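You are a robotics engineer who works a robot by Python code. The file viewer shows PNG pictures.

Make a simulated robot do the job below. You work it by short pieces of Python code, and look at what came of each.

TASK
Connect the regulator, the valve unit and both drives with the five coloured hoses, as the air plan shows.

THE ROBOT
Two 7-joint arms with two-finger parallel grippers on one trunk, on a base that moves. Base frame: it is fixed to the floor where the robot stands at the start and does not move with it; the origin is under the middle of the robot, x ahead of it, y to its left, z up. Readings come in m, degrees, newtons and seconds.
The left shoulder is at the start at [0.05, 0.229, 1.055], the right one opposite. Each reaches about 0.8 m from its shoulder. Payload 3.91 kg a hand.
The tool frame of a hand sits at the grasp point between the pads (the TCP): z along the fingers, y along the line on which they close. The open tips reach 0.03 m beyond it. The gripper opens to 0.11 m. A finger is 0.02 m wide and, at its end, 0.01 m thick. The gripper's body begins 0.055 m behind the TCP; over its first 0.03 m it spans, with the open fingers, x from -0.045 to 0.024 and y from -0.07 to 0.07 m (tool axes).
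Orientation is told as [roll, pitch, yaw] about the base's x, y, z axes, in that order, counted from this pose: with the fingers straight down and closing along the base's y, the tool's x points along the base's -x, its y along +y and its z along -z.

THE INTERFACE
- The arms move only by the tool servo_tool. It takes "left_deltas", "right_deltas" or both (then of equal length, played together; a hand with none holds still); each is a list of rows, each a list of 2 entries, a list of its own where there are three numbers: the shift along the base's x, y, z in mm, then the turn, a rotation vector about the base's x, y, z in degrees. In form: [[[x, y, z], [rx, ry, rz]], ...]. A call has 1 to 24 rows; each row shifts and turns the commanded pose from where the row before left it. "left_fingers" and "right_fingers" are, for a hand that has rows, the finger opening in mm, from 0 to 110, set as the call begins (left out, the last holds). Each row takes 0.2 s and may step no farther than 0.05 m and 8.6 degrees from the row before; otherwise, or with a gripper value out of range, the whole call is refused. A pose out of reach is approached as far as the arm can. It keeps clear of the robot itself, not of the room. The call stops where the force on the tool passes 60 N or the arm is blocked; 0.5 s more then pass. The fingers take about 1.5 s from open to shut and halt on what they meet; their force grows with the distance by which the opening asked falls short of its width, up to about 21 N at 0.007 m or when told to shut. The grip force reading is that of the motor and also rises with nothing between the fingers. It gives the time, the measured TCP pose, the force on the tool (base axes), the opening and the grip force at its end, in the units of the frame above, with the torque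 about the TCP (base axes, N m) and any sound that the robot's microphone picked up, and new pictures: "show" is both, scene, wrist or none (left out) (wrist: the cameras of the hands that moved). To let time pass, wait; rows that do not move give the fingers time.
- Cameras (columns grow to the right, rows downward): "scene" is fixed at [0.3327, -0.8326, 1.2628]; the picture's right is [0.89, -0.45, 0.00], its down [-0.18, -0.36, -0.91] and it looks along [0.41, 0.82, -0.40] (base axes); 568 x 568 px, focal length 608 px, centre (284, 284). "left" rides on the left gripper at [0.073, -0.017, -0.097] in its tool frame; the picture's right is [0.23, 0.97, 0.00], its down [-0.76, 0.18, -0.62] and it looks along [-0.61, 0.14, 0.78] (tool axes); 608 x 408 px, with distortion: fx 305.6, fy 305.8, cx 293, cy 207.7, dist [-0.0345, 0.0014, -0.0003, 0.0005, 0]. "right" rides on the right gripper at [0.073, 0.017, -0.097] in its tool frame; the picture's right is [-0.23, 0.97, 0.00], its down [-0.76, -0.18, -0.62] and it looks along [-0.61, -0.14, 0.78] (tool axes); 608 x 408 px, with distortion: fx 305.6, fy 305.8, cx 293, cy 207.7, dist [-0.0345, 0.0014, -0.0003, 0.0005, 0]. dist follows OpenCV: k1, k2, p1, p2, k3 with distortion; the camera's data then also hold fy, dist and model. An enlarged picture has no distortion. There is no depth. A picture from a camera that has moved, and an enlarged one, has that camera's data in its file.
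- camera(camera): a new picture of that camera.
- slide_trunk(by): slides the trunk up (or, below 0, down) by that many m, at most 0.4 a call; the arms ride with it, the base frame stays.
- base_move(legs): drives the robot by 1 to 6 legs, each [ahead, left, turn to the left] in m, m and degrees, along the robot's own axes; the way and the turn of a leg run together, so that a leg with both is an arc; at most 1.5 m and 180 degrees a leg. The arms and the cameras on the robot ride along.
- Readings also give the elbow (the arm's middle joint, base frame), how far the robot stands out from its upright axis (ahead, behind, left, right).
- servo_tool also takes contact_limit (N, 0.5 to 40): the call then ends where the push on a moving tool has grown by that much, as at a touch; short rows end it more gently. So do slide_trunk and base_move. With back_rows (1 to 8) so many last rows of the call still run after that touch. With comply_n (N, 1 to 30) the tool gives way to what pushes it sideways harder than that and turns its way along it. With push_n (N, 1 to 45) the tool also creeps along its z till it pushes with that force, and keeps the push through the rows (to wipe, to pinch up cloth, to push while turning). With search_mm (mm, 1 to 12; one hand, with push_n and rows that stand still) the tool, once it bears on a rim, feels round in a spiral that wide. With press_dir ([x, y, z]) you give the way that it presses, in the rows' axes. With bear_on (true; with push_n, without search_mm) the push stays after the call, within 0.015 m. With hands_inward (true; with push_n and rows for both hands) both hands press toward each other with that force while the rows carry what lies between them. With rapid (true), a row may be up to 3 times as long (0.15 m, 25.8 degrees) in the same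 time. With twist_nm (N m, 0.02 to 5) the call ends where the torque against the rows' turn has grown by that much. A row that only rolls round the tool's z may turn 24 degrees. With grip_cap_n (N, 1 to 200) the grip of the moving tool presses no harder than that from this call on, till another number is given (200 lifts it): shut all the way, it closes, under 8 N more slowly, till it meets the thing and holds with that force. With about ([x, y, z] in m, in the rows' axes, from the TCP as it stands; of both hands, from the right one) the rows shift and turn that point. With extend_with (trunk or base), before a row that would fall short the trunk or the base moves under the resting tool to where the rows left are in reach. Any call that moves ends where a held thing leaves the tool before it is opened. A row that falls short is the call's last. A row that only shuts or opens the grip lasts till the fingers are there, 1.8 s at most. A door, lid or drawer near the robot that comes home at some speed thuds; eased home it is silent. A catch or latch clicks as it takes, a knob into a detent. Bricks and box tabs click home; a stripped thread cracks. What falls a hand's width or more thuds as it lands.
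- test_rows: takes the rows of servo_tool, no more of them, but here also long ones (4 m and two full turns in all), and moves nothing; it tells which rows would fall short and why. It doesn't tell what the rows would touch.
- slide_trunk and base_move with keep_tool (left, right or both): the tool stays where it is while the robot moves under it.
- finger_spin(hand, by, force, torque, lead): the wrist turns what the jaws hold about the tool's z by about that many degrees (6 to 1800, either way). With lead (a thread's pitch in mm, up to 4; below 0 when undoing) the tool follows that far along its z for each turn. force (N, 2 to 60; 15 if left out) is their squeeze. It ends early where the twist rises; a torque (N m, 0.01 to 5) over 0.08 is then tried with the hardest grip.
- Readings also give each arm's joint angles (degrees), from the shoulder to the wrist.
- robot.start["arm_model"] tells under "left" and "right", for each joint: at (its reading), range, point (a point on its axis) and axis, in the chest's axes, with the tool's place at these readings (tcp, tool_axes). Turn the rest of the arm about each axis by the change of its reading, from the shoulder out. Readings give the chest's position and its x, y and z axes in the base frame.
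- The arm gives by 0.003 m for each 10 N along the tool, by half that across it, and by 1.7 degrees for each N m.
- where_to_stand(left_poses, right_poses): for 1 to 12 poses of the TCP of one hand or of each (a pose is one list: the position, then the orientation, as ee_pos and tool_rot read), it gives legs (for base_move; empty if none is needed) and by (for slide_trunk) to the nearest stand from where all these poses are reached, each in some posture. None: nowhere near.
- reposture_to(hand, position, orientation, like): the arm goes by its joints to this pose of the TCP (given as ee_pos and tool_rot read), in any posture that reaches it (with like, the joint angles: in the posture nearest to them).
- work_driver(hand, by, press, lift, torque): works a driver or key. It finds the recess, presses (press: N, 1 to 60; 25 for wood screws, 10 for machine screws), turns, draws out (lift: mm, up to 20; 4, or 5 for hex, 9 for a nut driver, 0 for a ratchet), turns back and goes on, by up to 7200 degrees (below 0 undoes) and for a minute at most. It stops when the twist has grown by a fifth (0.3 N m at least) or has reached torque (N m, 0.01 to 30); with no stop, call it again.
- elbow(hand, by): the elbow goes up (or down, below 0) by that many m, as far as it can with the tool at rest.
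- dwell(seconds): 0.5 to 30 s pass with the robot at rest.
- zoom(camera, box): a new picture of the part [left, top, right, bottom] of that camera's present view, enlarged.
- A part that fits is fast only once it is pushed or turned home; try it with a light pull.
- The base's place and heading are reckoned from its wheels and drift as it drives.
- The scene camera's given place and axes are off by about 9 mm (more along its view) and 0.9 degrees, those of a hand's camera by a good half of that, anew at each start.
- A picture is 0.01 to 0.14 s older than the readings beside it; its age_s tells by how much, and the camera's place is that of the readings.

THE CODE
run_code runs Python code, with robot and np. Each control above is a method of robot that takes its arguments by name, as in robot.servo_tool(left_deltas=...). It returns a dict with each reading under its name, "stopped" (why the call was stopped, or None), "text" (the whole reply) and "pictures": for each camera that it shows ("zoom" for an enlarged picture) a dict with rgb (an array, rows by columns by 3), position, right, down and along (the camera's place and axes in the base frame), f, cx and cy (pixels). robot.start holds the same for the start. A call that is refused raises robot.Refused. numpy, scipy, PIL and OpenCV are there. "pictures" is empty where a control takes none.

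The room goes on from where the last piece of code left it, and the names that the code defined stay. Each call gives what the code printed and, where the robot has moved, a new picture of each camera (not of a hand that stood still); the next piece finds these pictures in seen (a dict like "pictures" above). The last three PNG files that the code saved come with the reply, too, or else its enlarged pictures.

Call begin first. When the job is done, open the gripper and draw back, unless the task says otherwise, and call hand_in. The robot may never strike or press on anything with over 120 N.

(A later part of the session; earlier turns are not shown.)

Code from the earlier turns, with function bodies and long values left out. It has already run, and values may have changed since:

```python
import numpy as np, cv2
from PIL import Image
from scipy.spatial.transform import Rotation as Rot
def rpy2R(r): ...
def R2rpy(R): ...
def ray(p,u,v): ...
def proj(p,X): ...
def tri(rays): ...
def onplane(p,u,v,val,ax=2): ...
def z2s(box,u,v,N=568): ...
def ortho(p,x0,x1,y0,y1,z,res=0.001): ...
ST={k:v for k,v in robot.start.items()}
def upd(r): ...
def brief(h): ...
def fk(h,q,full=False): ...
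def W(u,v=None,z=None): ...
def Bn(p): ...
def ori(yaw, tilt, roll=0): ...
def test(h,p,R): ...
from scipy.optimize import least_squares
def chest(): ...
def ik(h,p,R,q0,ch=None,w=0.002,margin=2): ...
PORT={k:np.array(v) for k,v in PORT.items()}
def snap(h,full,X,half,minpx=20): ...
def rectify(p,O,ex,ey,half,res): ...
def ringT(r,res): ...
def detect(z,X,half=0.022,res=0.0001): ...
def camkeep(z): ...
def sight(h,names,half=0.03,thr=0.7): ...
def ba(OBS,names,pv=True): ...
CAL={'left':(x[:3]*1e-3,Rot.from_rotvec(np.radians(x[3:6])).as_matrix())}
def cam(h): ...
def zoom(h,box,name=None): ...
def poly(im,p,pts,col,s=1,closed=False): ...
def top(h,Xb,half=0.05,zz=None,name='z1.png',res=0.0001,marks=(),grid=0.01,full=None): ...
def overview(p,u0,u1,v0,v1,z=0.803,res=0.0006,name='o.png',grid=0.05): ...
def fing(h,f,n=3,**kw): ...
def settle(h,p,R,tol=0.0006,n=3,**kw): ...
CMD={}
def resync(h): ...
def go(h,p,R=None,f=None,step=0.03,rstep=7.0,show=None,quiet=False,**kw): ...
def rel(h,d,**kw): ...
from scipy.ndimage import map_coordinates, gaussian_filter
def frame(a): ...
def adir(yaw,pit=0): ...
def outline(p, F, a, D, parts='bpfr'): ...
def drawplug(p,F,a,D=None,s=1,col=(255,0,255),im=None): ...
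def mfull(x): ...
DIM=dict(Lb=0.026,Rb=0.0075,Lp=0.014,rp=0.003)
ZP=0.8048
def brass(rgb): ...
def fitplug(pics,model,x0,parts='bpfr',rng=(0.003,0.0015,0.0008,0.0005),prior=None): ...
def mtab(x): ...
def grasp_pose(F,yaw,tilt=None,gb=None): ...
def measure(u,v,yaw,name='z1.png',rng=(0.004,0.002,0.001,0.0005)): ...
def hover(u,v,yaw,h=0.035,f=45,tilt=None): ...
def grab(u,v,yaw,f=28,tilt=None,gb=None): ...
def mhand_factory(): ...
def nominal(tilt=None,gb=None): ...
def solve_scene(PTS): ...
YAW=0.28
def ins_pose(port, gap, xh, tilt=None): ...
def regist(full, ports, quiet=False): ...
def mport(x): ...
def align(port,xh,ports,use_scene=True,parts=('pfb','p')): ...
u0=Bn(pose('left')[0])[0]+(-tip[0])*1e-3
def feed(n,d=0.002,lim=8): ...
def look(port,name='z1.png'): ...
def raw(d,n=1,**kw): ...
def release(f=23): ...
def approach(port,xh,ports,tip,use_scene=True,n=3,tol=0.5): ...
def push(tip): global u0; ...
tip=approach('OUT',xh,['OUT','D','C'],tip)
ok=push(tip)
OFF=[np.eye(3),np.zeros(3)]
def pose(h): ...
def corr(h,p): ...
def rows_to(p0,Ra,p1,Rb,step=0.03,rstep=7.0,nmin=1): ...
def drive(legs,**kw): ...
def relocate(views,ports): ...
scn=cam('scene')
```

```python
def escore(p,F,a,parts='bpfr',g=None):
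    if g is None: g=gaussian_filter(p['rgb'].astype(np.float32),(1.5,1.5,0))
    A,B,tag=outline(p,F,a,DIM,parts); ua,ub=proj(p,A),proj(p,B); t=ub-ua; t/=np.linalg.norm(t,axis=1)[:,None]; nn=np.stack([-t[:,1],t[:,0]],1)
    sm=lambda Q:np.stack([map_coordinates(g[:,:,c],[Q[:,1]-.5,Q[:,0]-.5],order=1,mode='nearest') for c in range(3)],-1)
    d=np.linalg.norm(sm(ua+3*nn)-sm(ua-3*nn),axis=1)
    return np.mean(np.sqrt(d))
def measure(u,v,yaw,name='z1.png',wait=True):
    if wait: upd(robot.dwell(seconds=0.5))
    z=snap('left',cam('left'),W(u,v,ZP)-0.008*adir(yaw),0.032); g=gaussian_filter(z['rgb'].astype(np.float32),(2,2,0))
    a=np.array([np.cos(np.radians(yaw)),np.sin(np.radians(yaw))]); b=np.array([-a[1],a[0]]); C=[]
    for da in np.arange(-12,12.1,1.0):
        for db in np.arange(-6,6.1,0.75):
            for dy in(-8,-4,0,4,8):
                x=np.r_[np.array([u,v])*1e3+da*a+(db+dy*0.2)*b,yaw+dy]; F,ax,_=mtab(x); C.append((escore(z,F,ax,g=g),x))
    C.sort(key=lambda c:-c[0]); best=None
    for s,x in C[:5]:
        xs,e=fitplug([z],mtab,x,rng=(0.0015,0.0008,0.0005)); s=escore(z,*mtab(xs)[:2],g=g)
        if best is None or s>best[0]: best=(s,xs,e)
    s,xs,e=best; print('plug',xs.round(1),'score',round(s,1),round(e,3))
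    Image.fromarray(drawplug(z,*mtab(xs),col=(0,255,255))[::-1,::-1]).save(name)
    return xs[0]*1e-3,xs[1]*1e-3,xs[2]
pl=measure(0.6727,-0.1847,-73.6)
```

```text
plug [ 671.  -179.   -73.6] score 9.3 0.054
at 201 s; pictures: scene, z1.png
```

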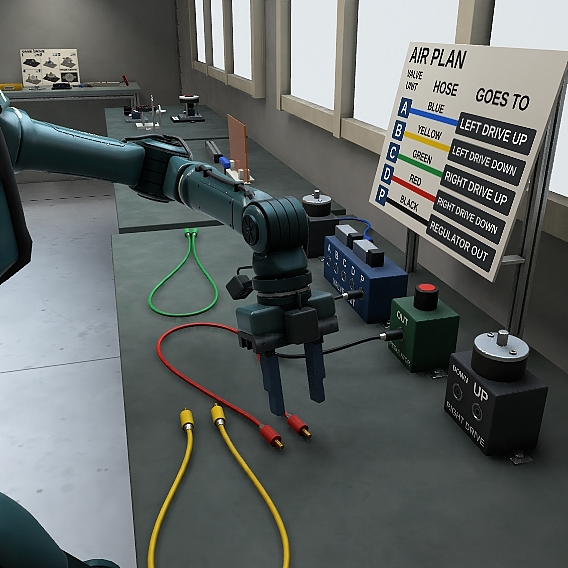

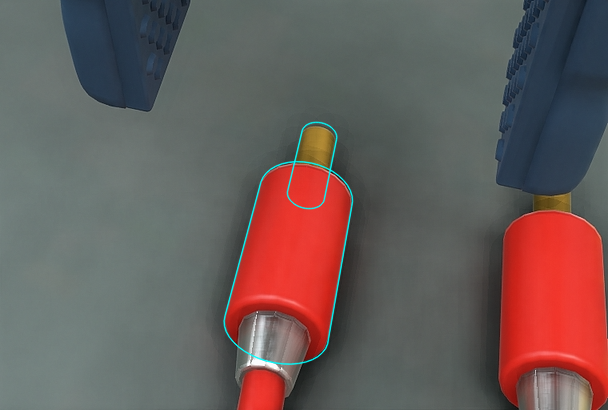

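```python
def debias():
    # nudge my record of the commanded pose toward what is measured, while the hand is free
    upd(robot.dwell(seconds=0.5)); P,R=pose('left'); p,Q=CMD['left']
    CMD['left']=(p+0.6*(P-p),Rot.from_rotvec(0.6*Rot.from_matrix(R@Q.T).as_rotvec()).as_matrix()@Q)
debias()
grab(pl[0],pl[1]-0.0005,pl[2],f=26)
rel('left',[0,0,0.05],step=0.01)
go('left',W(0.73,-0.12,0.93),ori(-45,15),step=0.02,rstep=6)
go('left',W(0.78,0.0,0.94),ori(-20,15),step=0.02,rstep=6)
```

```text
go [ 0.6658 -0.1571  0.8329] err [1.2 0.5 0.8] rot 0.1 F [-0.1 -0.4  0.4] w 0.0259 q [66.1, 29.8, -86.4, 101.6, 68.6, -71.1, -1.4]
left pos [ 0.625  -0.2812  0.8335] rot [-0.1, -15.0, -84.3] F [1.1, 0.8, -0.4] T [0.02, 0.04, -0.02] w 0.0138 g 21.6 q [66.1, 29.8, -86.4, 101.6, 68.6, -71.0, -1.4] stop None
go [ 0.6647 -0.1584  0.8817] err [ 0.1 -0.8 -0.4] rot 0.2 F [ 0.  -0.2 -0.4] w 0.0138 q [71.1, 30.5, -84.1, 105.2, 73.4, -75.5, 0.5]
go [ 0.7302 -0.1204  0.929 ] err [ 0.2 -0.4 -1. ] rot 0.1 F [-0.8  1.5 -0.1] w 0.0138 q [75.3, 31.8, -78.8, 98.8, 72.9, -81.0, 20.7]
go [ 0.7813 -0.0016  0.9398] err [ 1.3 -1.6 -0.2] rot 0.3 F [ 0.6  0.1 -0.5] w 0.0138 q [75.8, 42.7, -75.8, 92.8, 72.6, -81.6, 28.6]
at 211 s; pictures: scene, left
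```

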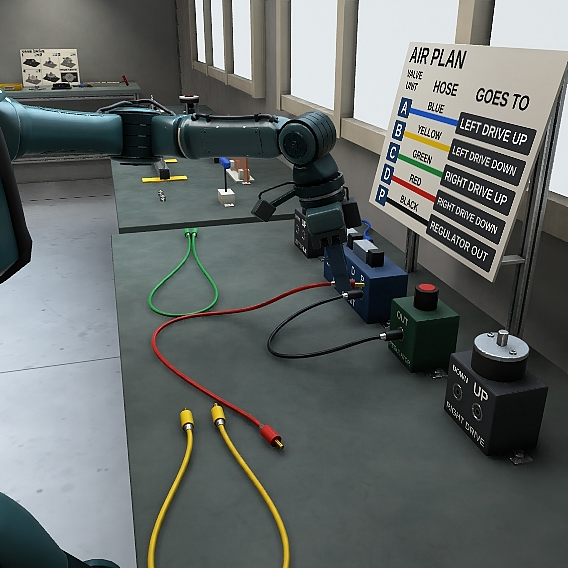

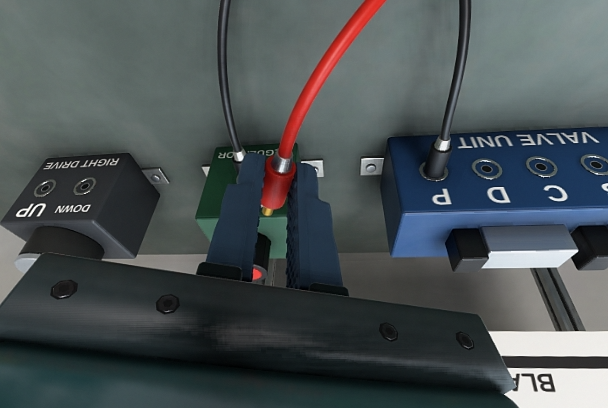

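```python
xh=nominal()
go('left',W(0.79,0.145,0.93),ori(0,15),step=0.02,rstep=6)
P,R=ins_pose('D',0.03,xh); go('left',P+[0,0,0.03],R,step=0.015)
go('left',P,R,step=0.01,contact_limit=5)
P,R=ins_pose('D',0.024,xh); go('left',P,R,step=0.01,contact_limit=5)
tip,xs,xn=align('D',xh,['D','C','B','A'],parts=('pf','p'))
```

```text
go [0.7902 0.1439 0.9301] err [ 0.2 -1.1  0.1] rot 0.2 F [ 0.3 -0.7  0.4] w 0.0138 q [74.4, 56.1, -75.3, 87.4, 73.5, -78.1, 31.1]
go [0.8095 0.1413 0.8997] err [ 0.  -0.8  0.3] rot 0.5 F [ 0.2 -0.5 -0.9] w 0.0138 q [72.1, 51.9, -76.0, 80.7, 71.9, -74.7, 28.9]
go [0.8101 0.1406 0.8692] err [ 0.7 -1.5 -0.2] rot 0.4 F [ 0.5  0.8 -0.8] w 0.0138 q [69.1, 51.0, -76.5, 79.1, 70.4, -71.3, 28.9]
go [0.8151 0.1406 0.8691] err [-0.3 -1.5 -0.3] rot 0.4 F [ 0.2 -0.4  0. ] w 0.0138 q [69.3, 49.8, -76.4, 77.1, 70.6, -71.3, 27.9]
regist ['D', 'B', 'A'] [-1.03  0.14  1.77] res 0.08
fit 0.05 tip-port mm [-10.6   -2.25   0.01] yaw,pitch [-0.5 -0. ] in hand [-15.5  -0.8  34.   15.1  -0.4]
at 217 s; pictures: scene, left, z1.png
```

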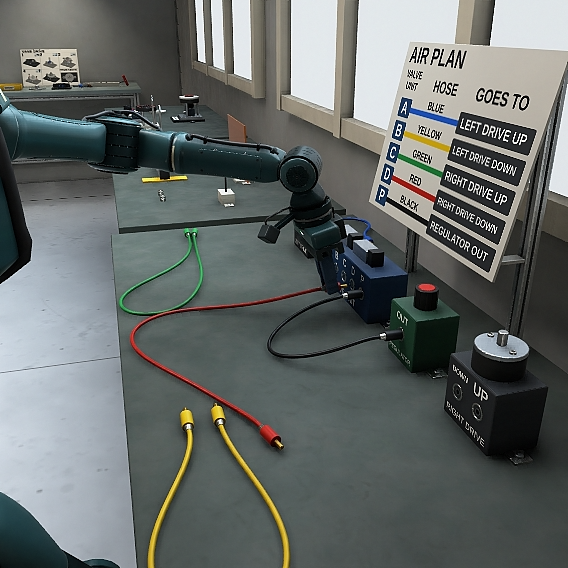

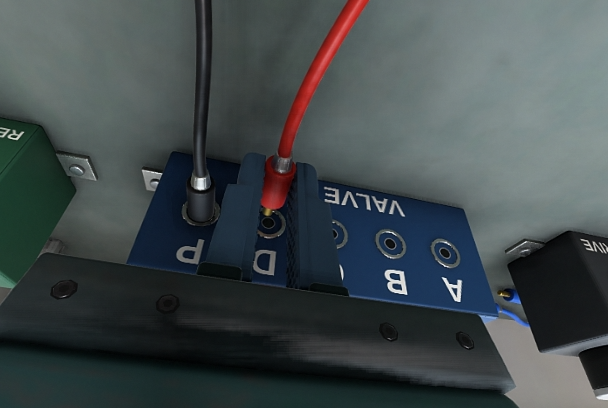

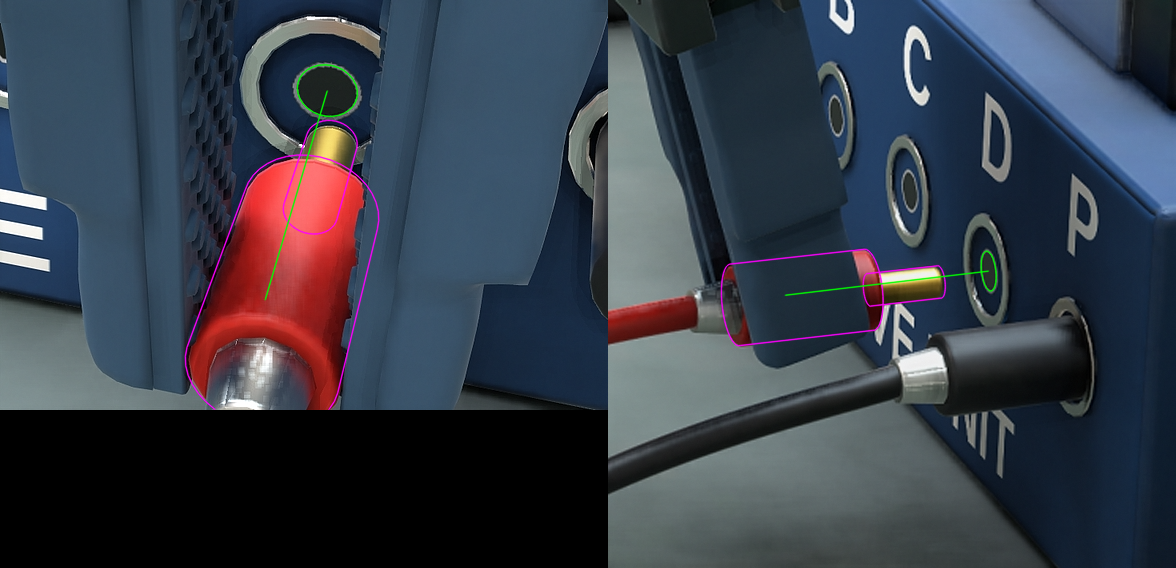

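```python
def push(tip):
    global u0
    log=[]
    if tip[0]<-5:
        upd(robot.servo_tool(left_deltas=[[list(map(float,OFF[0].T@adir(YAW)*(-3-tip[0])/4)),[0,0,0]]]*4+[[[0,0,0],[0,0,0]]]*3,contact_limit=4)); 
        if ST['stopped']: print('early touch',ST['stopped']); resync('left'); return False
        tip=np.array([-3.,0,0])
    u0=Bn(pose('left')[0])[0]+(-tip[0])*1e-3; snapd=False; trav=tip[0]
    def st(d):
        r=upd(robot.servo_tool(left_deltas=[[list(map(float,OFF[0].T@adir(YAW)*d/2)),[0,0,0]]]*2+[[[0,0,0],[0,0,0]]]*2))
        F=Bn(ST['left_contact_force']); dep=(Bn(pose('left')[0])[0]-u0)*1e3; h=[l for l in r['text'].split('\n') if 'heard' in l]
        log.append('%.1f:%s%s'%(dep,F.round(0).astype(int).tolist(),h or '')); return F,dep,h,r
    while trav<28:
        d=1.2 if snapd else 2.0
        F,dep,h,r=st(d); trav+=d; snapd|=any('snap' in x or 'click' in x for x in h)
        if r['stopped'] or (dep<2.5 and F[0]<-6) or F[0]<-22 or np.hypot(F[1],F[2])>9: print('abort',r['stopped']); break
        if snapd and F[0]<-15.5: break
    print('push',' '.join(log)); log.clear()
    if not snapd:
        print('NO SNAP'); resync('left'); return False
    d0=dep
    F,dep,h,r=st(F[0]*0.3)
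    for i in range(8):
        F,dep,h,r=st(-1.0)
        if F[0]>3.5: break
    held=F[0]>3.5 and dep>d0-1.5
    F,dep,h,r=st(max(F[0],0)*0.28+4.5)
    F,dep,h,r=st(min(F[0],0)*0.36)
    print('pull',' '.join(log),'HELD' if held else 'NOT HELD'); resync('left')
    return held
def lineup(port,xh,ports,tip,use_scene=True,n=3,tol=0.5):
    for i in range(n):
        if np.hypot(tip[1],tip[2])<tol: break
        k=1 if i==0 else 0.7
        rel('left',[0,-tip[1]*1e-3*k,-tip[2]*1e-3*k],step=0.002,quiet=True)
        tip,xs,xn=align(port,xh,ports,use_scene=use_scene,parts=('pf','p'))
    return tip
tip=lineup('D',xh,['D','B','A'],tip)
if np.hypot(tip[1],tip[2])<0.8:
    ok=push(tip)
    if ok: release(22)
    look('D','z2.png')
```

```text
regist ['D', 'B', 'A'] [-0.63  1.15  1.44] res 0.14
fit 0.057 tip-port mm [-10.74  -0.4   -0.01] yaw,pitch [-0.5 -0.1] in hand [-13.2  -1.1  34.5  15.2  -0.4]
push -2.1:[0, 0, 0] 1.5:[-1, 1, 1] 3.7:[-1, 0, 0] 4.1:[-3, 1, 0] 3.5:[-6, 0, 1] 7.1:[-4, 0, 0] 8.5:[-8, -1, 0] 8.9:[-9, -1, 1] 9.8:[-13, 0, 2] 11.5:[-11, -1, 1]['heard: snap'] 13.6:[-11, 1, 1] 13.8:[-12, 0, 1] 14.1:[-18, -1, 2]
pull 13.8:[-4, 0, 0] 13.6:[0, 0, -1] 14.6:[3, -1, -1] 14.4:[5, -1, 0] 14.8:[-8, 1, 3] 14.6:[-2, 1, 0] HELD
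go [0.794  0.1423 0.9369] err [-0.7  0.5 -0.9] rot 0.1 F [ 0.2  0.2 -1.1] w 0.0216 q [75.8, 55.3, -75.1, 86.5, 74.0, -79.7, 30.7]
at 242 s; pictures: scene, left, z1.png, z2.png
```

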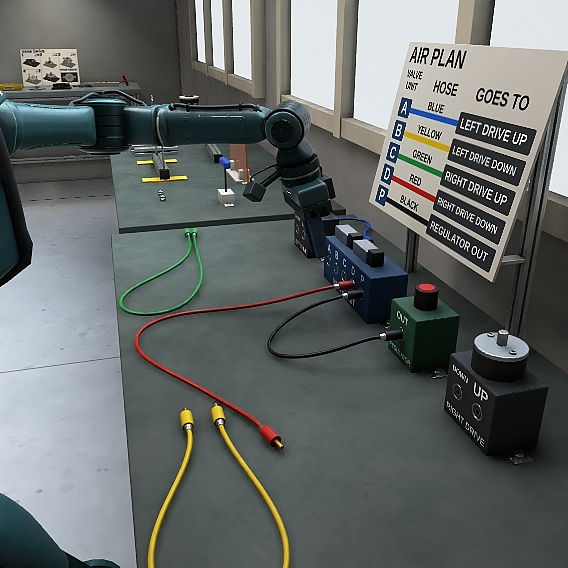

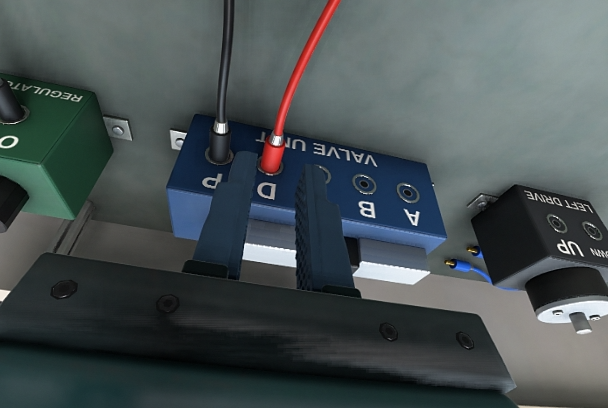

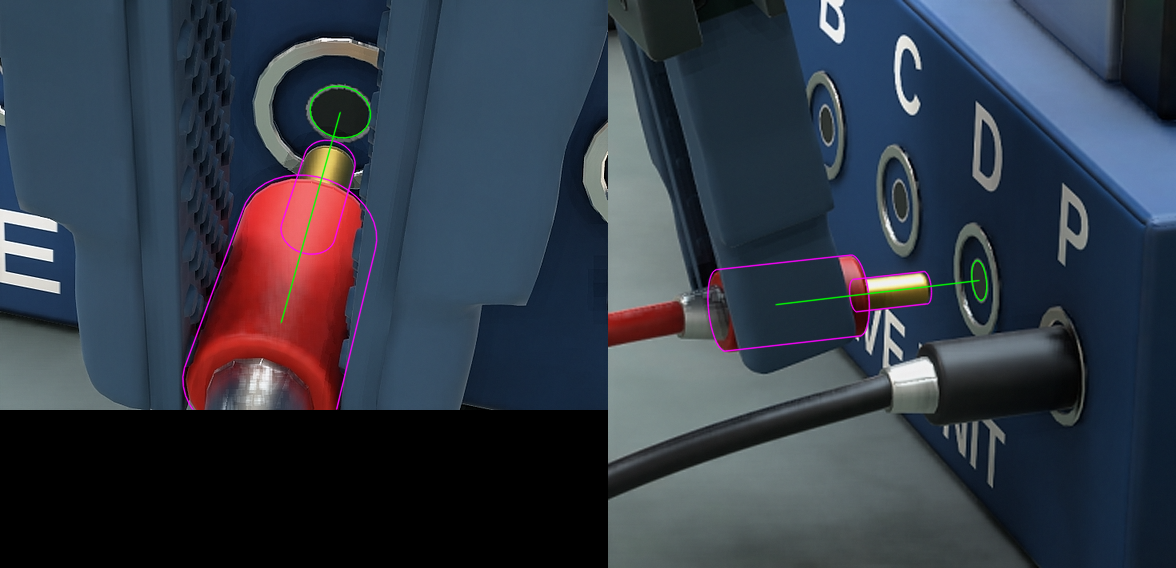

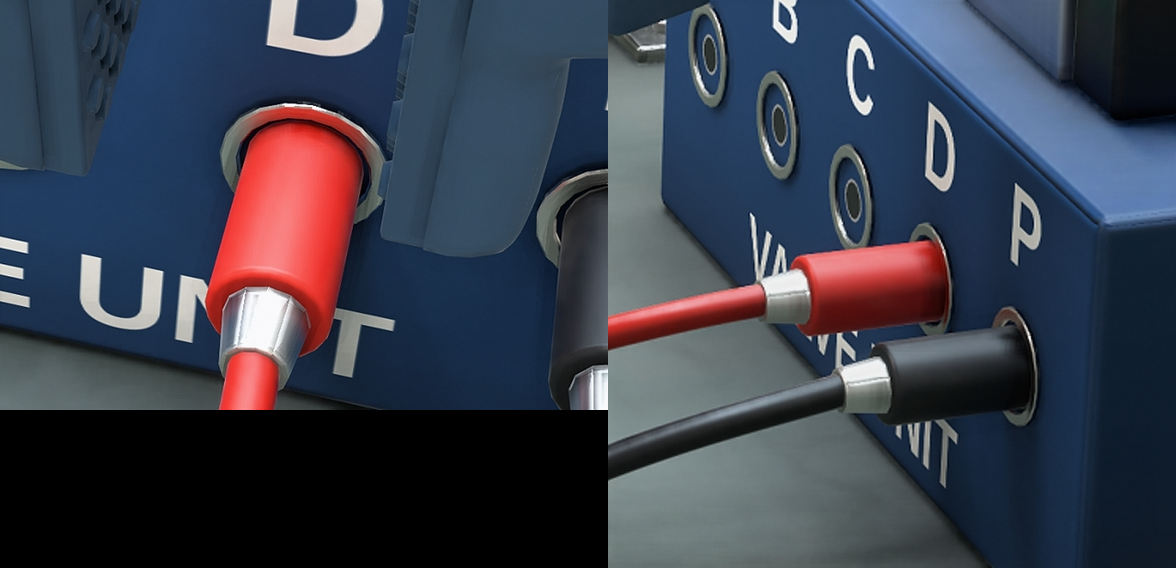

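```python
GB=0.0165
go('left',W(0.70,0.0,0.97),ori(-40,15))
go('left',W(0.63,-0.15,0.93),ori(-75,15))
pl=hover(0.633,-0.189,-76)
```

```text
go [0.6993 0.0019 0.9707] err [-0.7  1.9  0.7] rot 0.3 F [1.3 0.3 0.1] w 0.0216 q [76.2, 53.9, -73.5, 111.8, 80.2, -83.3, 16.8]
go [ 0.6299 -0.1471  0.9299] err [-0.1  2.9 -0.1] rot 0.3 F [-0.5  0.2  0.1] w 0.0216 q [73.4, 34.3, -79.9, 115.6, 76.7, -81.2, 4.9]
go [ 0.6266 -0.163   0.868 ] err [-0.7  2.9  0.9] rot 0.4 F [ 0.1  0.2 -0.5] w 0.0447 q [68.4, 31.5, -85.5, 111.7, 69.5, -75.2, 4.0]
plug [ 633.  -189.4  -73.7] score 8.7 0.101
at 247 s; pictures: scene, left, z1.png
```

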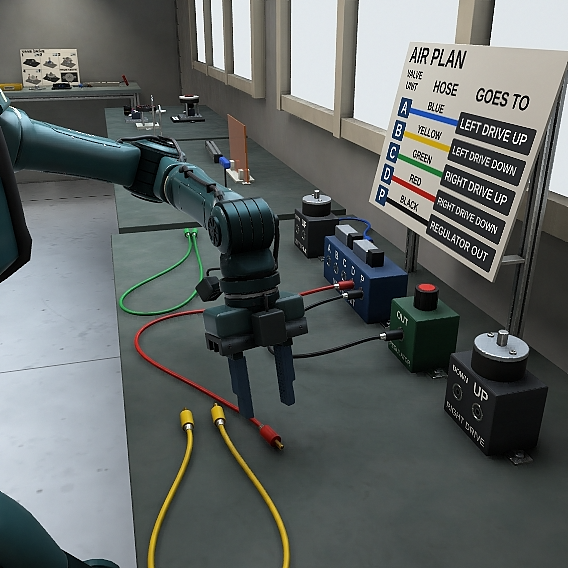

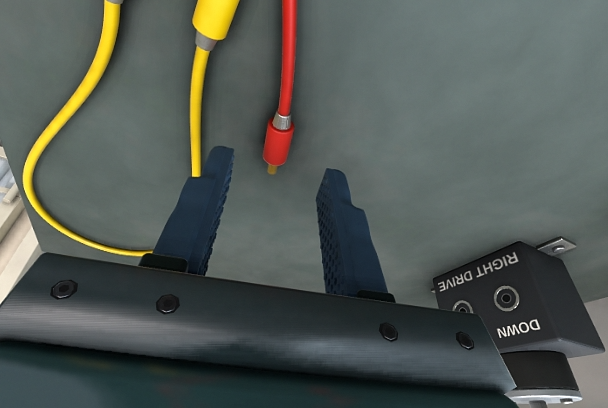

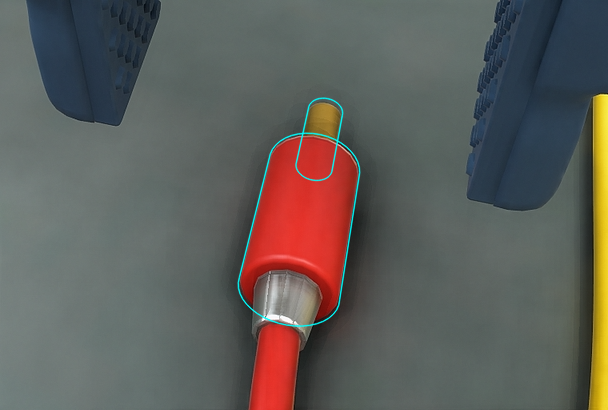

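```python
debias()
grab(*pl,f=26)
rel('left',[0,0,0.04],step=0.01)
xh=nominal()
go('left',W(0.72,-0.21,0.875),ori(-30,15),step=0.02,rstep=6)
P,R=ins_pose('RD',0.05,xh); print(test('left',ins_pose('RD',-0.008,xh)[0],R))
go('left',P,R,step=0.02,rstep=6)
P,R=ins_pose('RD',0.025,xh); go('left',P,R,step=0.01,contact_limit=5)
tip,xs,xn=align('RD',xh,['RD','RU','C','B'],parts=('pf','p'))
```

```text
go [ 0.6254 -0.1678  0.8313] err [-0.9 -1.2 -0.8] rot 0.2 F [ 0.  -0.1 -0.4] w 0.0257 q [64.5, 30.2, -87.7, 109.0, 64.4, -72.1, 5.6]
left pos [ 0.5832 -0.2843  0.8319] rot [-0.3, -15.2, -84.0] F [-0.3, -0.3, 0.0] T [-0.05, -0.01, 0.01] w 0.0139 g 20.8 q [64.4, 30.2, -87.7, 109.1, 64.2, -72.1, 6.2] stop None
go [ 0.6257 -0.1667  0.8719] err [-0.6 -0.2 -0.2] rot 0.6 F [-0.6 -0.3 -0.1] w 0.0139 q [67.9, 30.7, -84.6, 112.2, 68.4, -76.4, 7.5]
go [ 0.7198 -0.2123  0.8743] err [-0.2 -2.3 -0.7] rot 0.2 F [-0.3  0.6 -0.7] w 0.0139 q [69.1, 15.3, -81.4, 90.0, 59.5, -81.9, 43.4]
every row is in reach
go [ 0.7905 -0.2078  0.8677] err [ 0.3 -0.9 -0.9] rot 0.4 F [-0.  -0.4 -0.5] w 0.0139 q [70.2, 6.4, -79.3, 69.5, 55.2, -83.4, 62.6]
go [ 0.8143 -0.2064  0.868 ] err [-0.9  0.4 -0.6] rot 0.1 F [-0.  -0.4 -0.1] w 0.0139 q [71.2, 3.5, -78.4, 61.2, 55.8, -81.4, 57.5]
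regist ['RU'] [ 0.49 -1.08  1.07] res 0.01
fit 0.077 tip-port mm [-9.54 -1.3  -0.21] yaw,pitch [-0.2 -0.7] in hand [-17.7  -0.4  33.9  15.9  -0.5]
at 259 s; pictures: scene, left, z1.png
```

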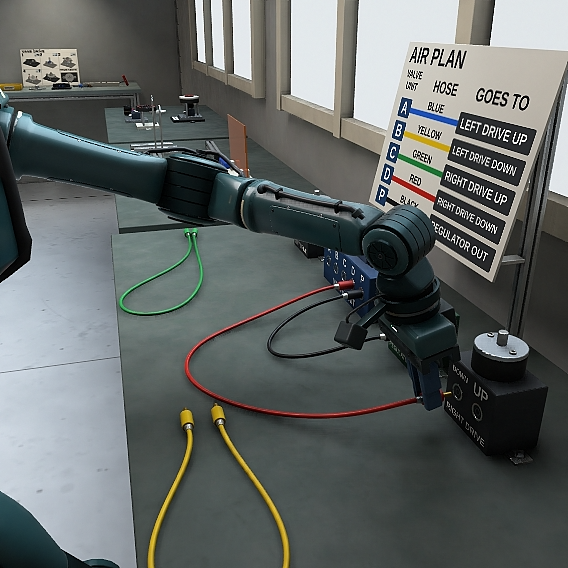

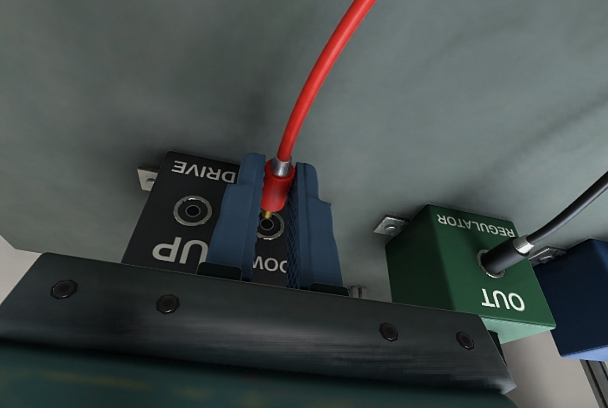

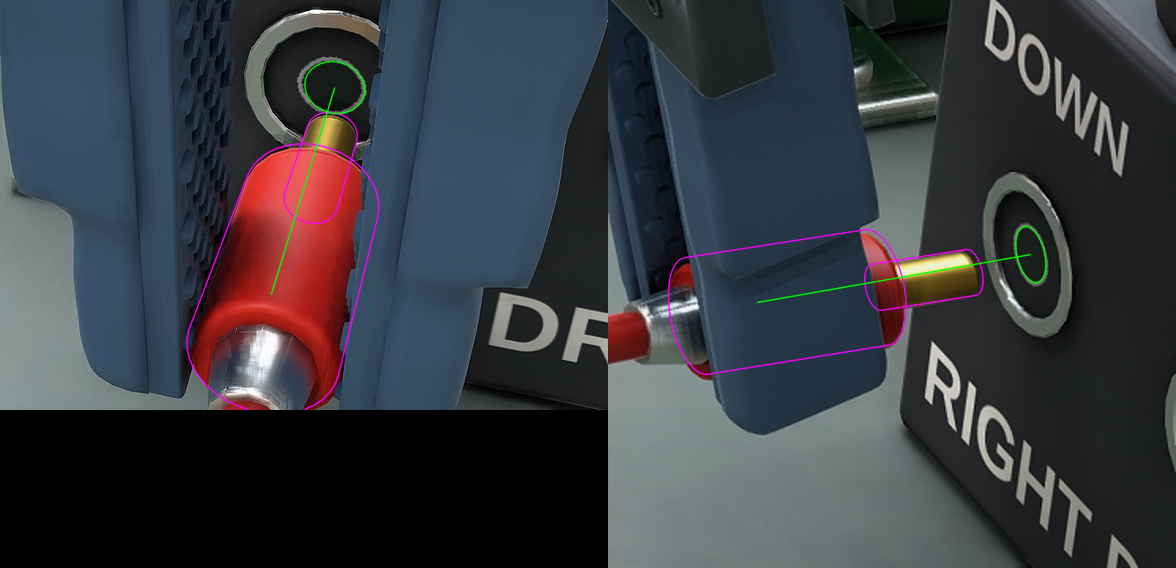

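```python
PORT['RU'][1]=PORT['RD'][1]-0.0444
tip[1]-=0.3
tip=lineup('RD',xh,['RD','RU'],tip)
if np.hypot(tip[1],tip[2])<0.8:
    ok=push(tip)
    if ok: release(22)
    look('RD','z2.png')
```

```text
regist ['RU'] [0.69 0.07 1.04] res 0.01
fit 0.057 tip-port mm [-9.52 -0.59 -0.03] yaw,pitch [-0.1 -0.7] in hand [-16.5  -1.   34.   15.9  -0.5]
regist ['RU'] [0.7  0.16 1.03] res 0.01
fit 0.054 tip-port mm [-9.57 -0.74  0.03] yaw,pitch [-0.1 -0.6] in hand [-16.6  -1.1  33.9  15.8  -0.5]
regist ['RU'] [ 0.42 -0.87  0.92] res 0.01
fit 0.081 tip-port mm [-9.03  0.62 -0.35] yaw,pitch [-0.3 -0.8] in hand [-18.5   0.6  34.7  16.   -0.6]
push -2.1:[-1, 0, 0] 1.4:[0, -1, -1] 2.1:[-2, 0, 1] 3.5:[-2, 0, 0] 5.0:[-5, 0, 0] 6.6:[-5, 0, 0] 8.0:[-7, 0, 1] 10.0:[-10, 2, 3] 10.2:[-12, 1, 2] 13.0:[-11, 1, 2] 15.0:[-11, 1, 2]['heard: snap'] 15.3:[-14, 2, 2] 16.0:[-19, 4, 3]
pull 15.6:[-3, -3, -2] 15.5:[0, 1, -1] 14.4:[3, -2, 0] 14.3:[5, -2, -2] 14.6:[-7, -1, 0] 14.5:[-3, 0, 1] NOT HELD
at 281 s; pictures: scene, left, z1.png, z2.png
```

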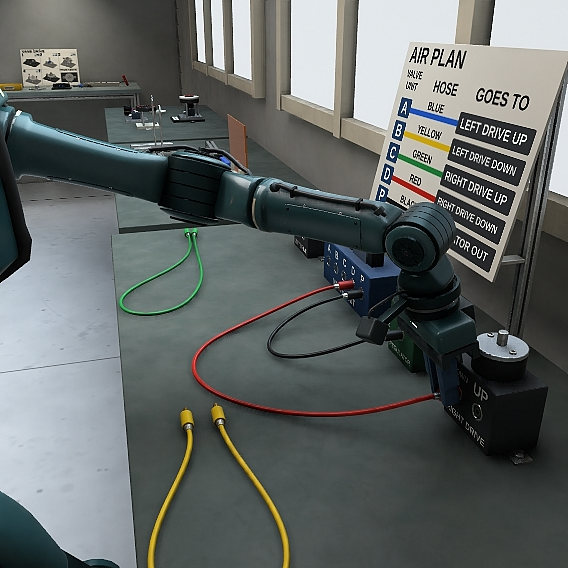

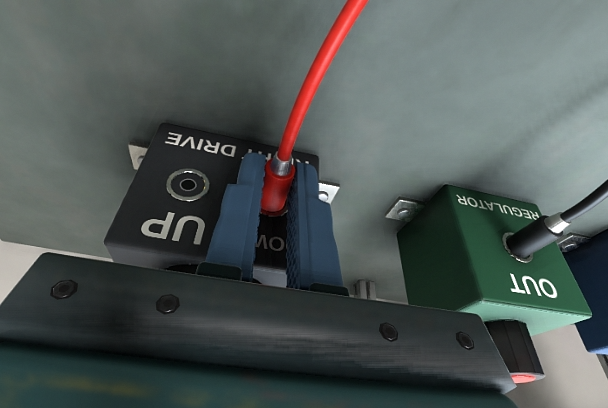

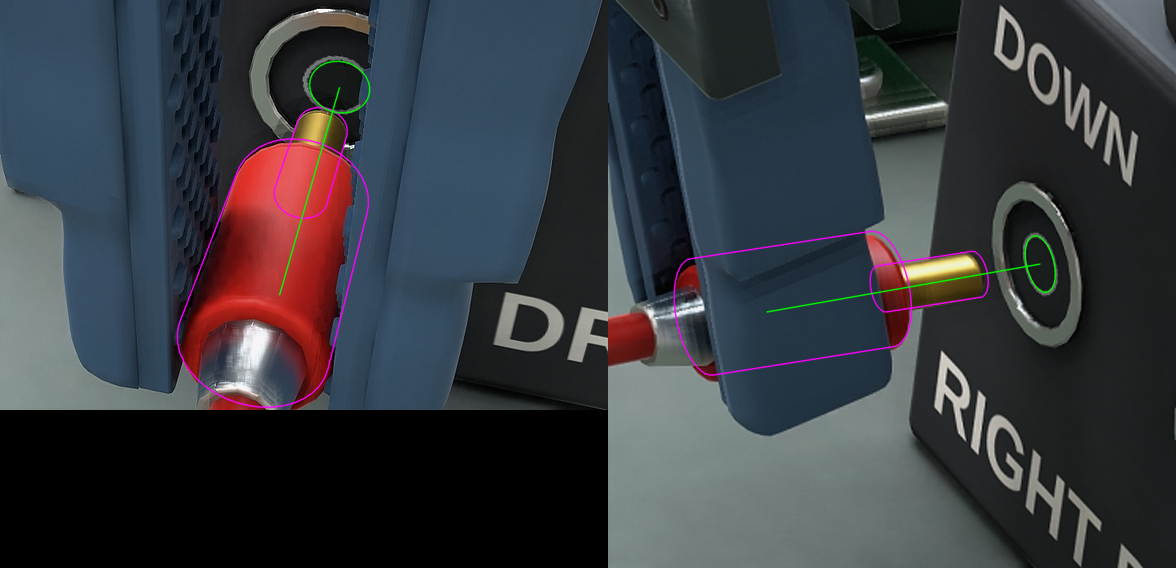

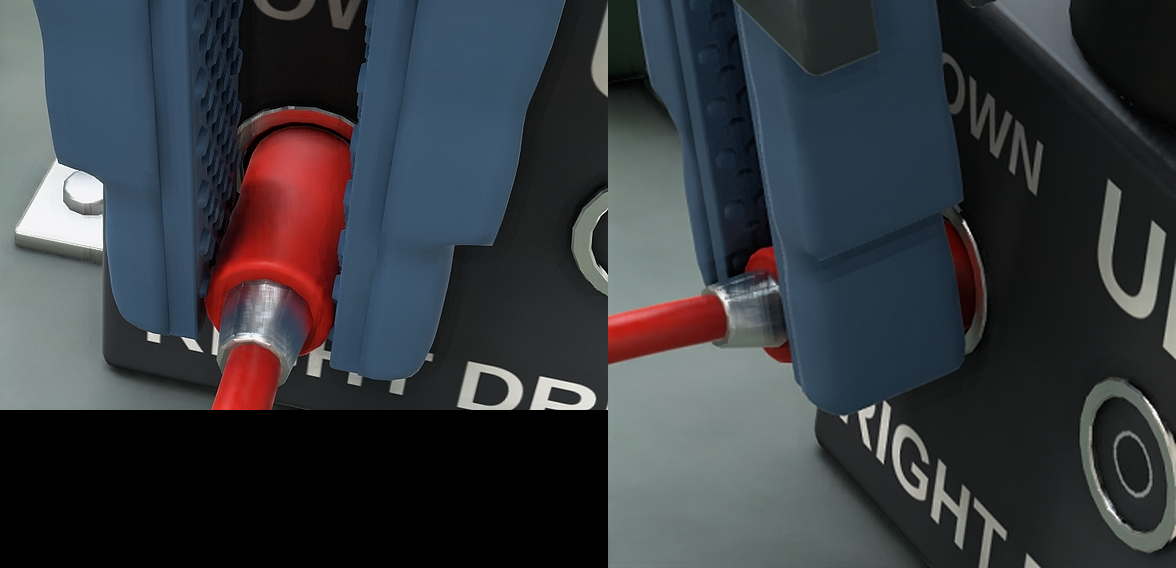

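```python
X=W(PORT['RD'])-0.02*adir(0); scn=cam('scene'); ims=[]
for i in range(8):
    F=raw([0.0015,0,0])
    if F[0]<-14: break
ims.append(snap('scene',scn,X,0.03,minpx=30)['rgb'])
raw([F[0]*0.0003,0,0])
for i in range(8):
    F=raw([-0.001,0,0])
    if F[0]>4.5: break
ims.append(snap('scene',scn,X,0.03,minpx=30)['rgb'])
raw([0.005,0,0]); raw([-0.003,0,0])
Image.fromarray(np.hstack(ims+[cv2.absdiff(ims[0],ims[1])*2])).save('z1.png')
```

```text
depth 14.6 F [-4.7  0.3  0.5] [] 
depth 14.7 F [-10.2   1.3   0.6] [] 
depth 16.4 F [-15.2   2.4  -0.1] [] 
depth 16.1 F [-2.2 -1.2 -1. ] [] 
depth 16.0 F [-0.5 -0.1 -0.2] [] 
depth 14.4 F [ 3.2 -1.4 -0.7] [] 
depth 14.3 F [ 5.2 -1.7 -0.8] [] 
depth 14.7 F [-7.1  2.2  1.2] [] 
depth 14.5 F [-1.3 -1.8 -0.4] []
at 287 s; pictures: scene, z1.png
```

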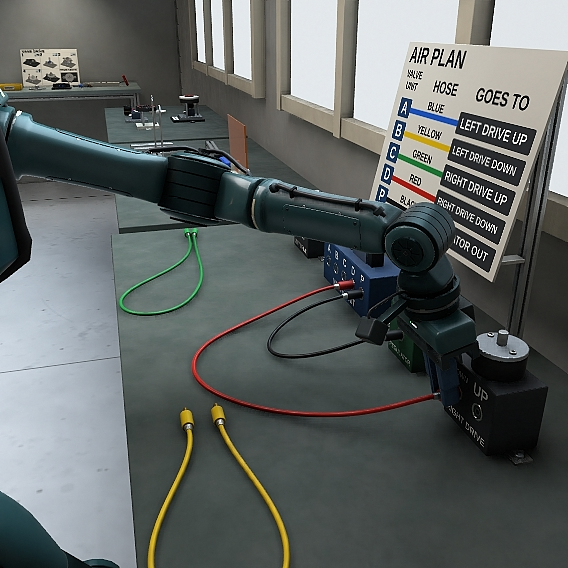

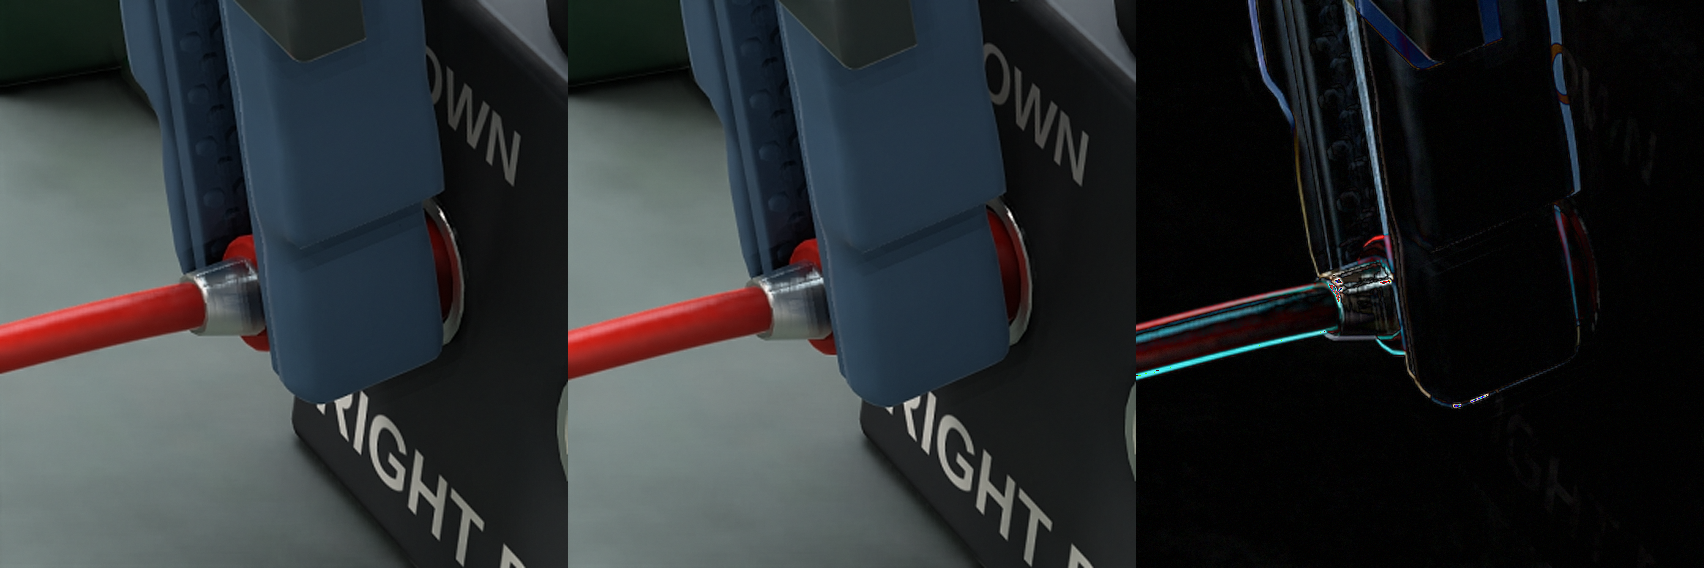

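```python
release(22); look('RD','z2.png')
print(test('left',W(0.56,-0.36,1.0),ori(-60,0)))
go('left',W(0.56,-0.36,1.0),ori(-60,0),f=110)
upd(robot.dwell(seconds=0.5))
_=overview(cam('left'),0.42,0.85,-0.65,-0.05)
```

```text
go [ 0.7915 -0.2041  0.9383] err [0.5 2.2 0.9] rot 0.1 F [-0.1  0.1 -0.6] w 0.0216 q [75.7, 7.3, -75.1, 72.6, 59.1, -90.7, 61.9]
every row is in reach
go [ 0.5614 -0.3597  0.9994] err [ 1.4  0.3 -0.6] rot 0.2 F [ 0.  -0.7  0.7] w 0.1099 q [88.0, -14.1, -81.6, 84.0, 87.1, -98.6, 38.1]
at 294 s; pictures: scene, left, z2.png, o.png
```

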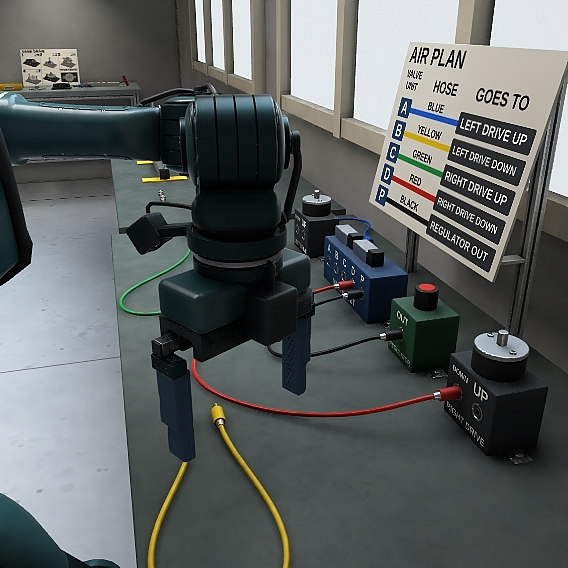

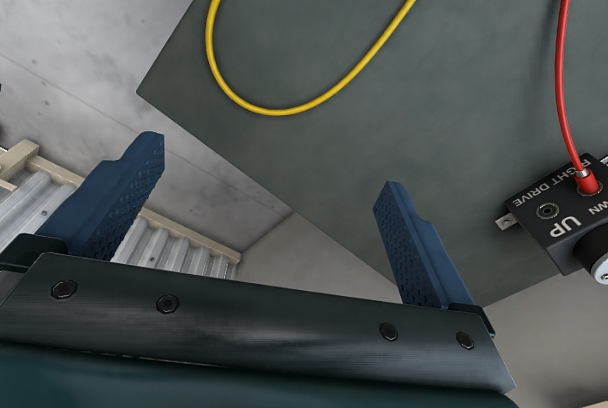

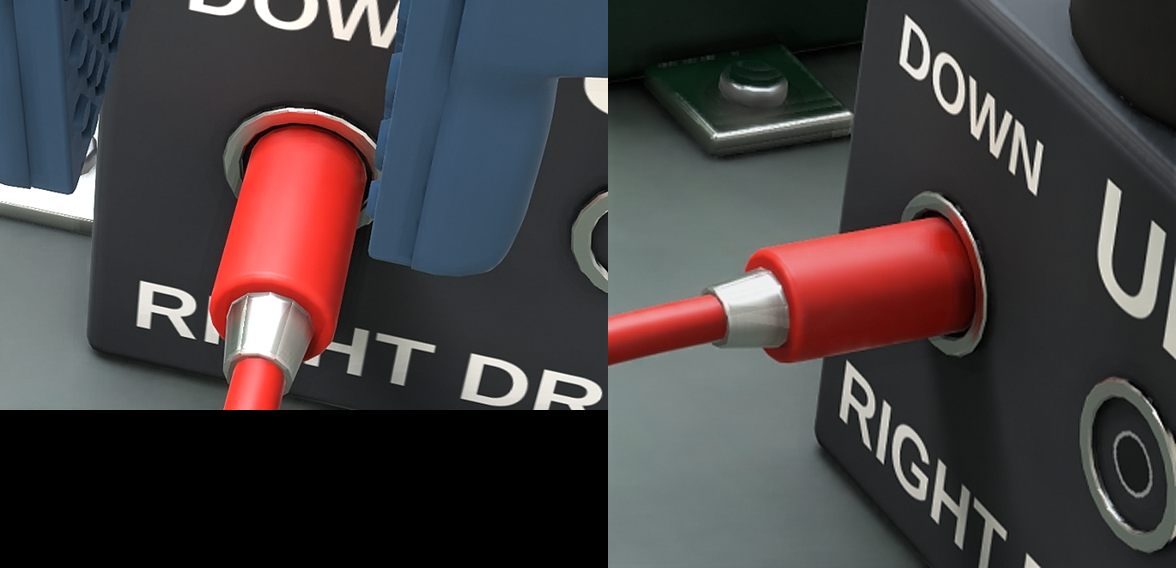

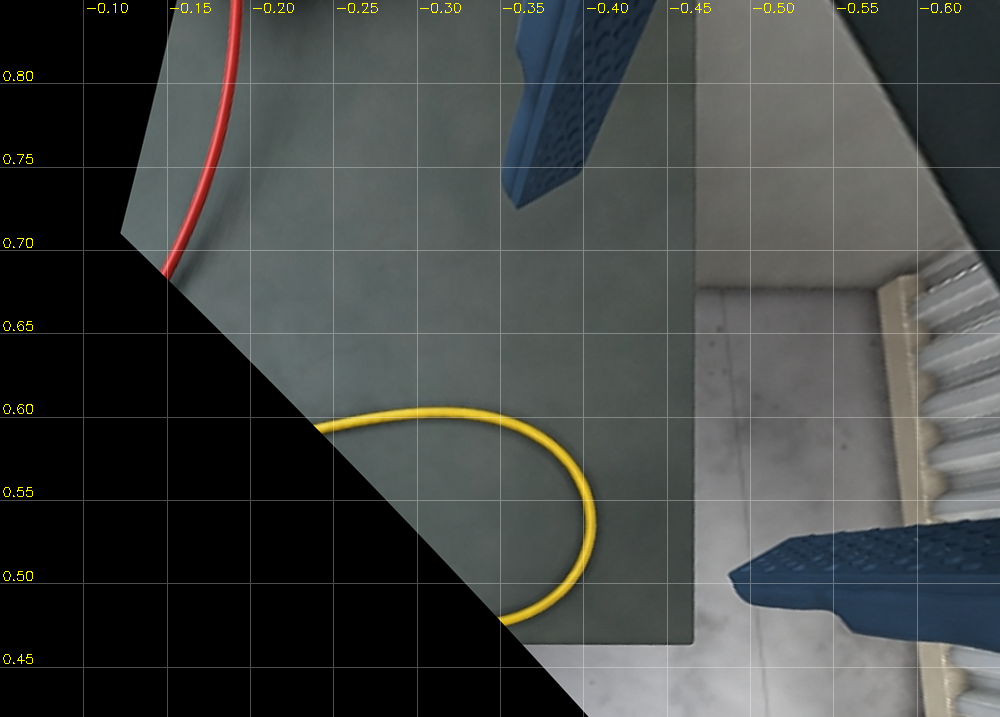

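```python
R=ori(-10,0)
print(test('left',W(0.545,-0.404,0.83),R))
go('left',W(0.545,-0.404,0.87),R,f=30)
debias()
go('left',W(0.545,-0.404,0.86),R)
upd(robot.dwell(seconds=0.5))
im,_=top('left',np.array([0.545,-0.404,0.8002]),half=0.04,res=0.00015)
```

```text
every row is in reach
go [ 0.5462 -0.4033  0.8711] err [1.2 0.7 1.1] rot 0.4 F [-0.  -0.3 -0.2] w 0.0303 q [74.1, -22.2, -93.4, 72.2, 75.2, -88.2, 85.6]
go [ 0.545  -0.4034  0.8601] err [0.  0.6 0.1] rot 0.3 F [ 0.1 -0.1  0.1] w 0.0303 q [73.0, -22.1, -94.6, 72.1, 74.0, -87.0, 85.6]
at 298 s; pictures: scene, left, z1.png
```

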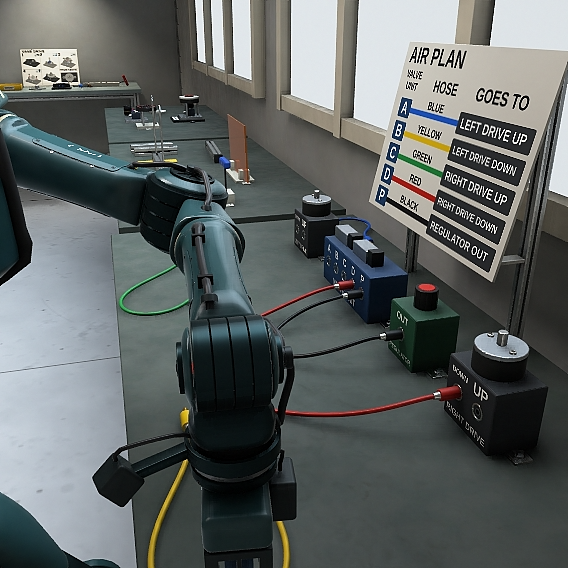

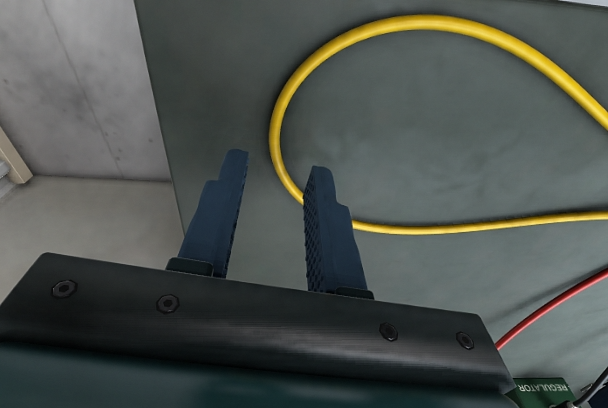

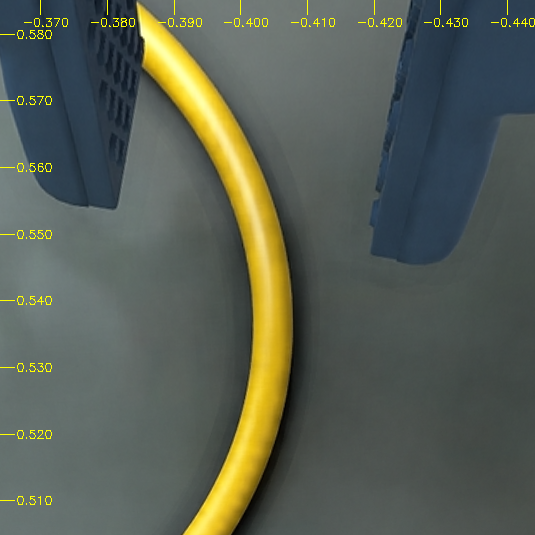

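```python
R=ori(0,0); p=W(0.536,-0.4043,0.85)
go('left',p,R,f=22)
go('left',W(0.536,-0.4043,0.835),R,step=0.005,contact_limit=4)
go('left',W(0.536,-0.4043,0.8285),R,step=0.001,contact_limit=3)
fing('left',0,grip_cap_n=16); brief('left'); resync('left')
go('left',W(0.545,-0.39,0.88),R,step=0.01)
```

```text
go [ 0.5358 -0.4039  0.8507] err [-0.2  0.4  0.7] rot 0.5 F [0.  0.4 0. ] w 0.0226 q [71.6, -22.5, -95.9, 72.4, 73.1, -86.2, 97.0]
go [ 0.5367 -0.4044  0.8352] err [ 0.7 -0.1  0.2] rot 0.4 F [-0.  -0.3 -0.1] w 0.0226 q [70.0, -22.6, -97.2, 71.1, 72.0, -84.9, 96.3]
STOPPED stopped in row 7 (left hand): the force on the tool changed by as much as was asked; the commanded pose now lies on the row's line, as far along as the tool got
go [ 0.5367 -0.4051  0.8285] err [ 0.7 -0.8  0. ] rot 0.4 F [0.4 0.2 0.1] w 0.0226 q [69.4, -22.6, -97.7, 70.7, 71.6, -84.3, 96.0]
left pos [ 0.4509 -0.4999  0.8302] rot [0.0, -0.3, -10.5] F [0.2, 0.4, 0.7] T [0.0, 0.0, 0.0] w 0.0049 g 21.1 q [69.4, -22.8, -97.7, 70.4, 71.6, -84.4, 96.0] stop None
go [ 0.5435 -0.3904  0.8799] err [-1.5 -0.4 -0.1] rot 0.3 F [0.3 0.9 0.3] w 0.0049 q [74.1, -19.4, -92.0, 76.8, 74.7, -89.9, 96.4]
at 305 s; pictures: scene, left
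```

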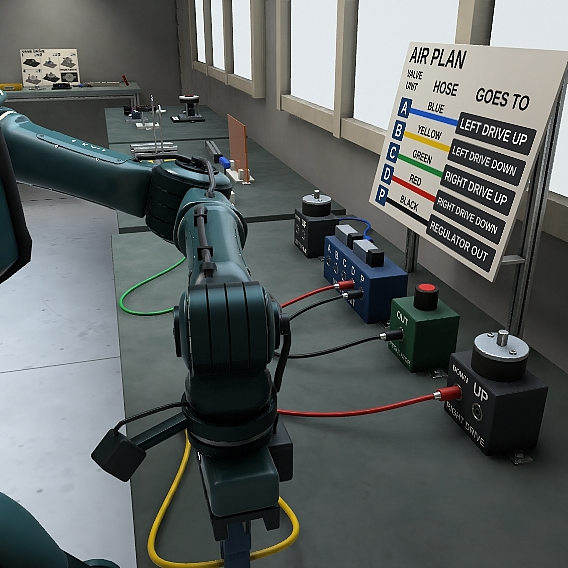

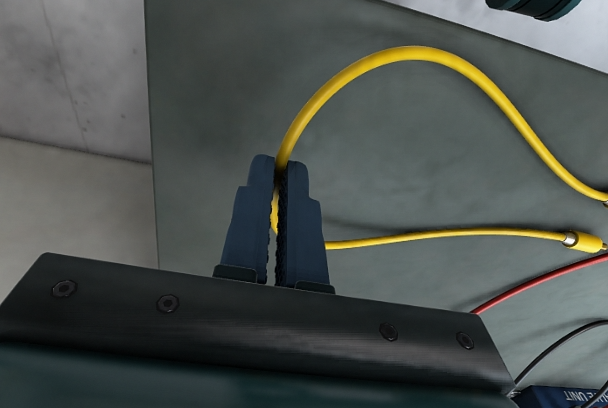

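```python
go('left',W(0.57,-0.33,0.98),R,step=0.015)
go('left',W(0.60,-0.25,1.06),R,step=0.015)
upd(robot.slide_trunk(by=0.11)); upd(robot.dwell(seconds=1)); resync('left'); resync('right'); print(Bn(pose('left')[0]),ST['chest position'],ST['left_gripper_width'])
```

```text
go [ 0.5706 -0.3292  0.9791] err [ 0.6  0.8 -0.9] rot 0.3 F [-0.3  0.5 -0.3] w 0.0049 q [82.7, -8.3, -81.4, 89.7, 82.8, -99.6, 96.9]
go [ 0.6014 -0.2493  1.0583] err [ 1.4  0.7 -1.7] rot 0.3 F [-0.5 -0.5 -0.1] w 0.0049 q [96.8, 6.3, -80.1, 97.3, 98.3, -99.7, 92.3]
[ 0.6008 -0.2509  1.169 ] [0.1952, -0.2382, 1.2648] 0.0049
at 313 s; pictures: scene, right, left
```

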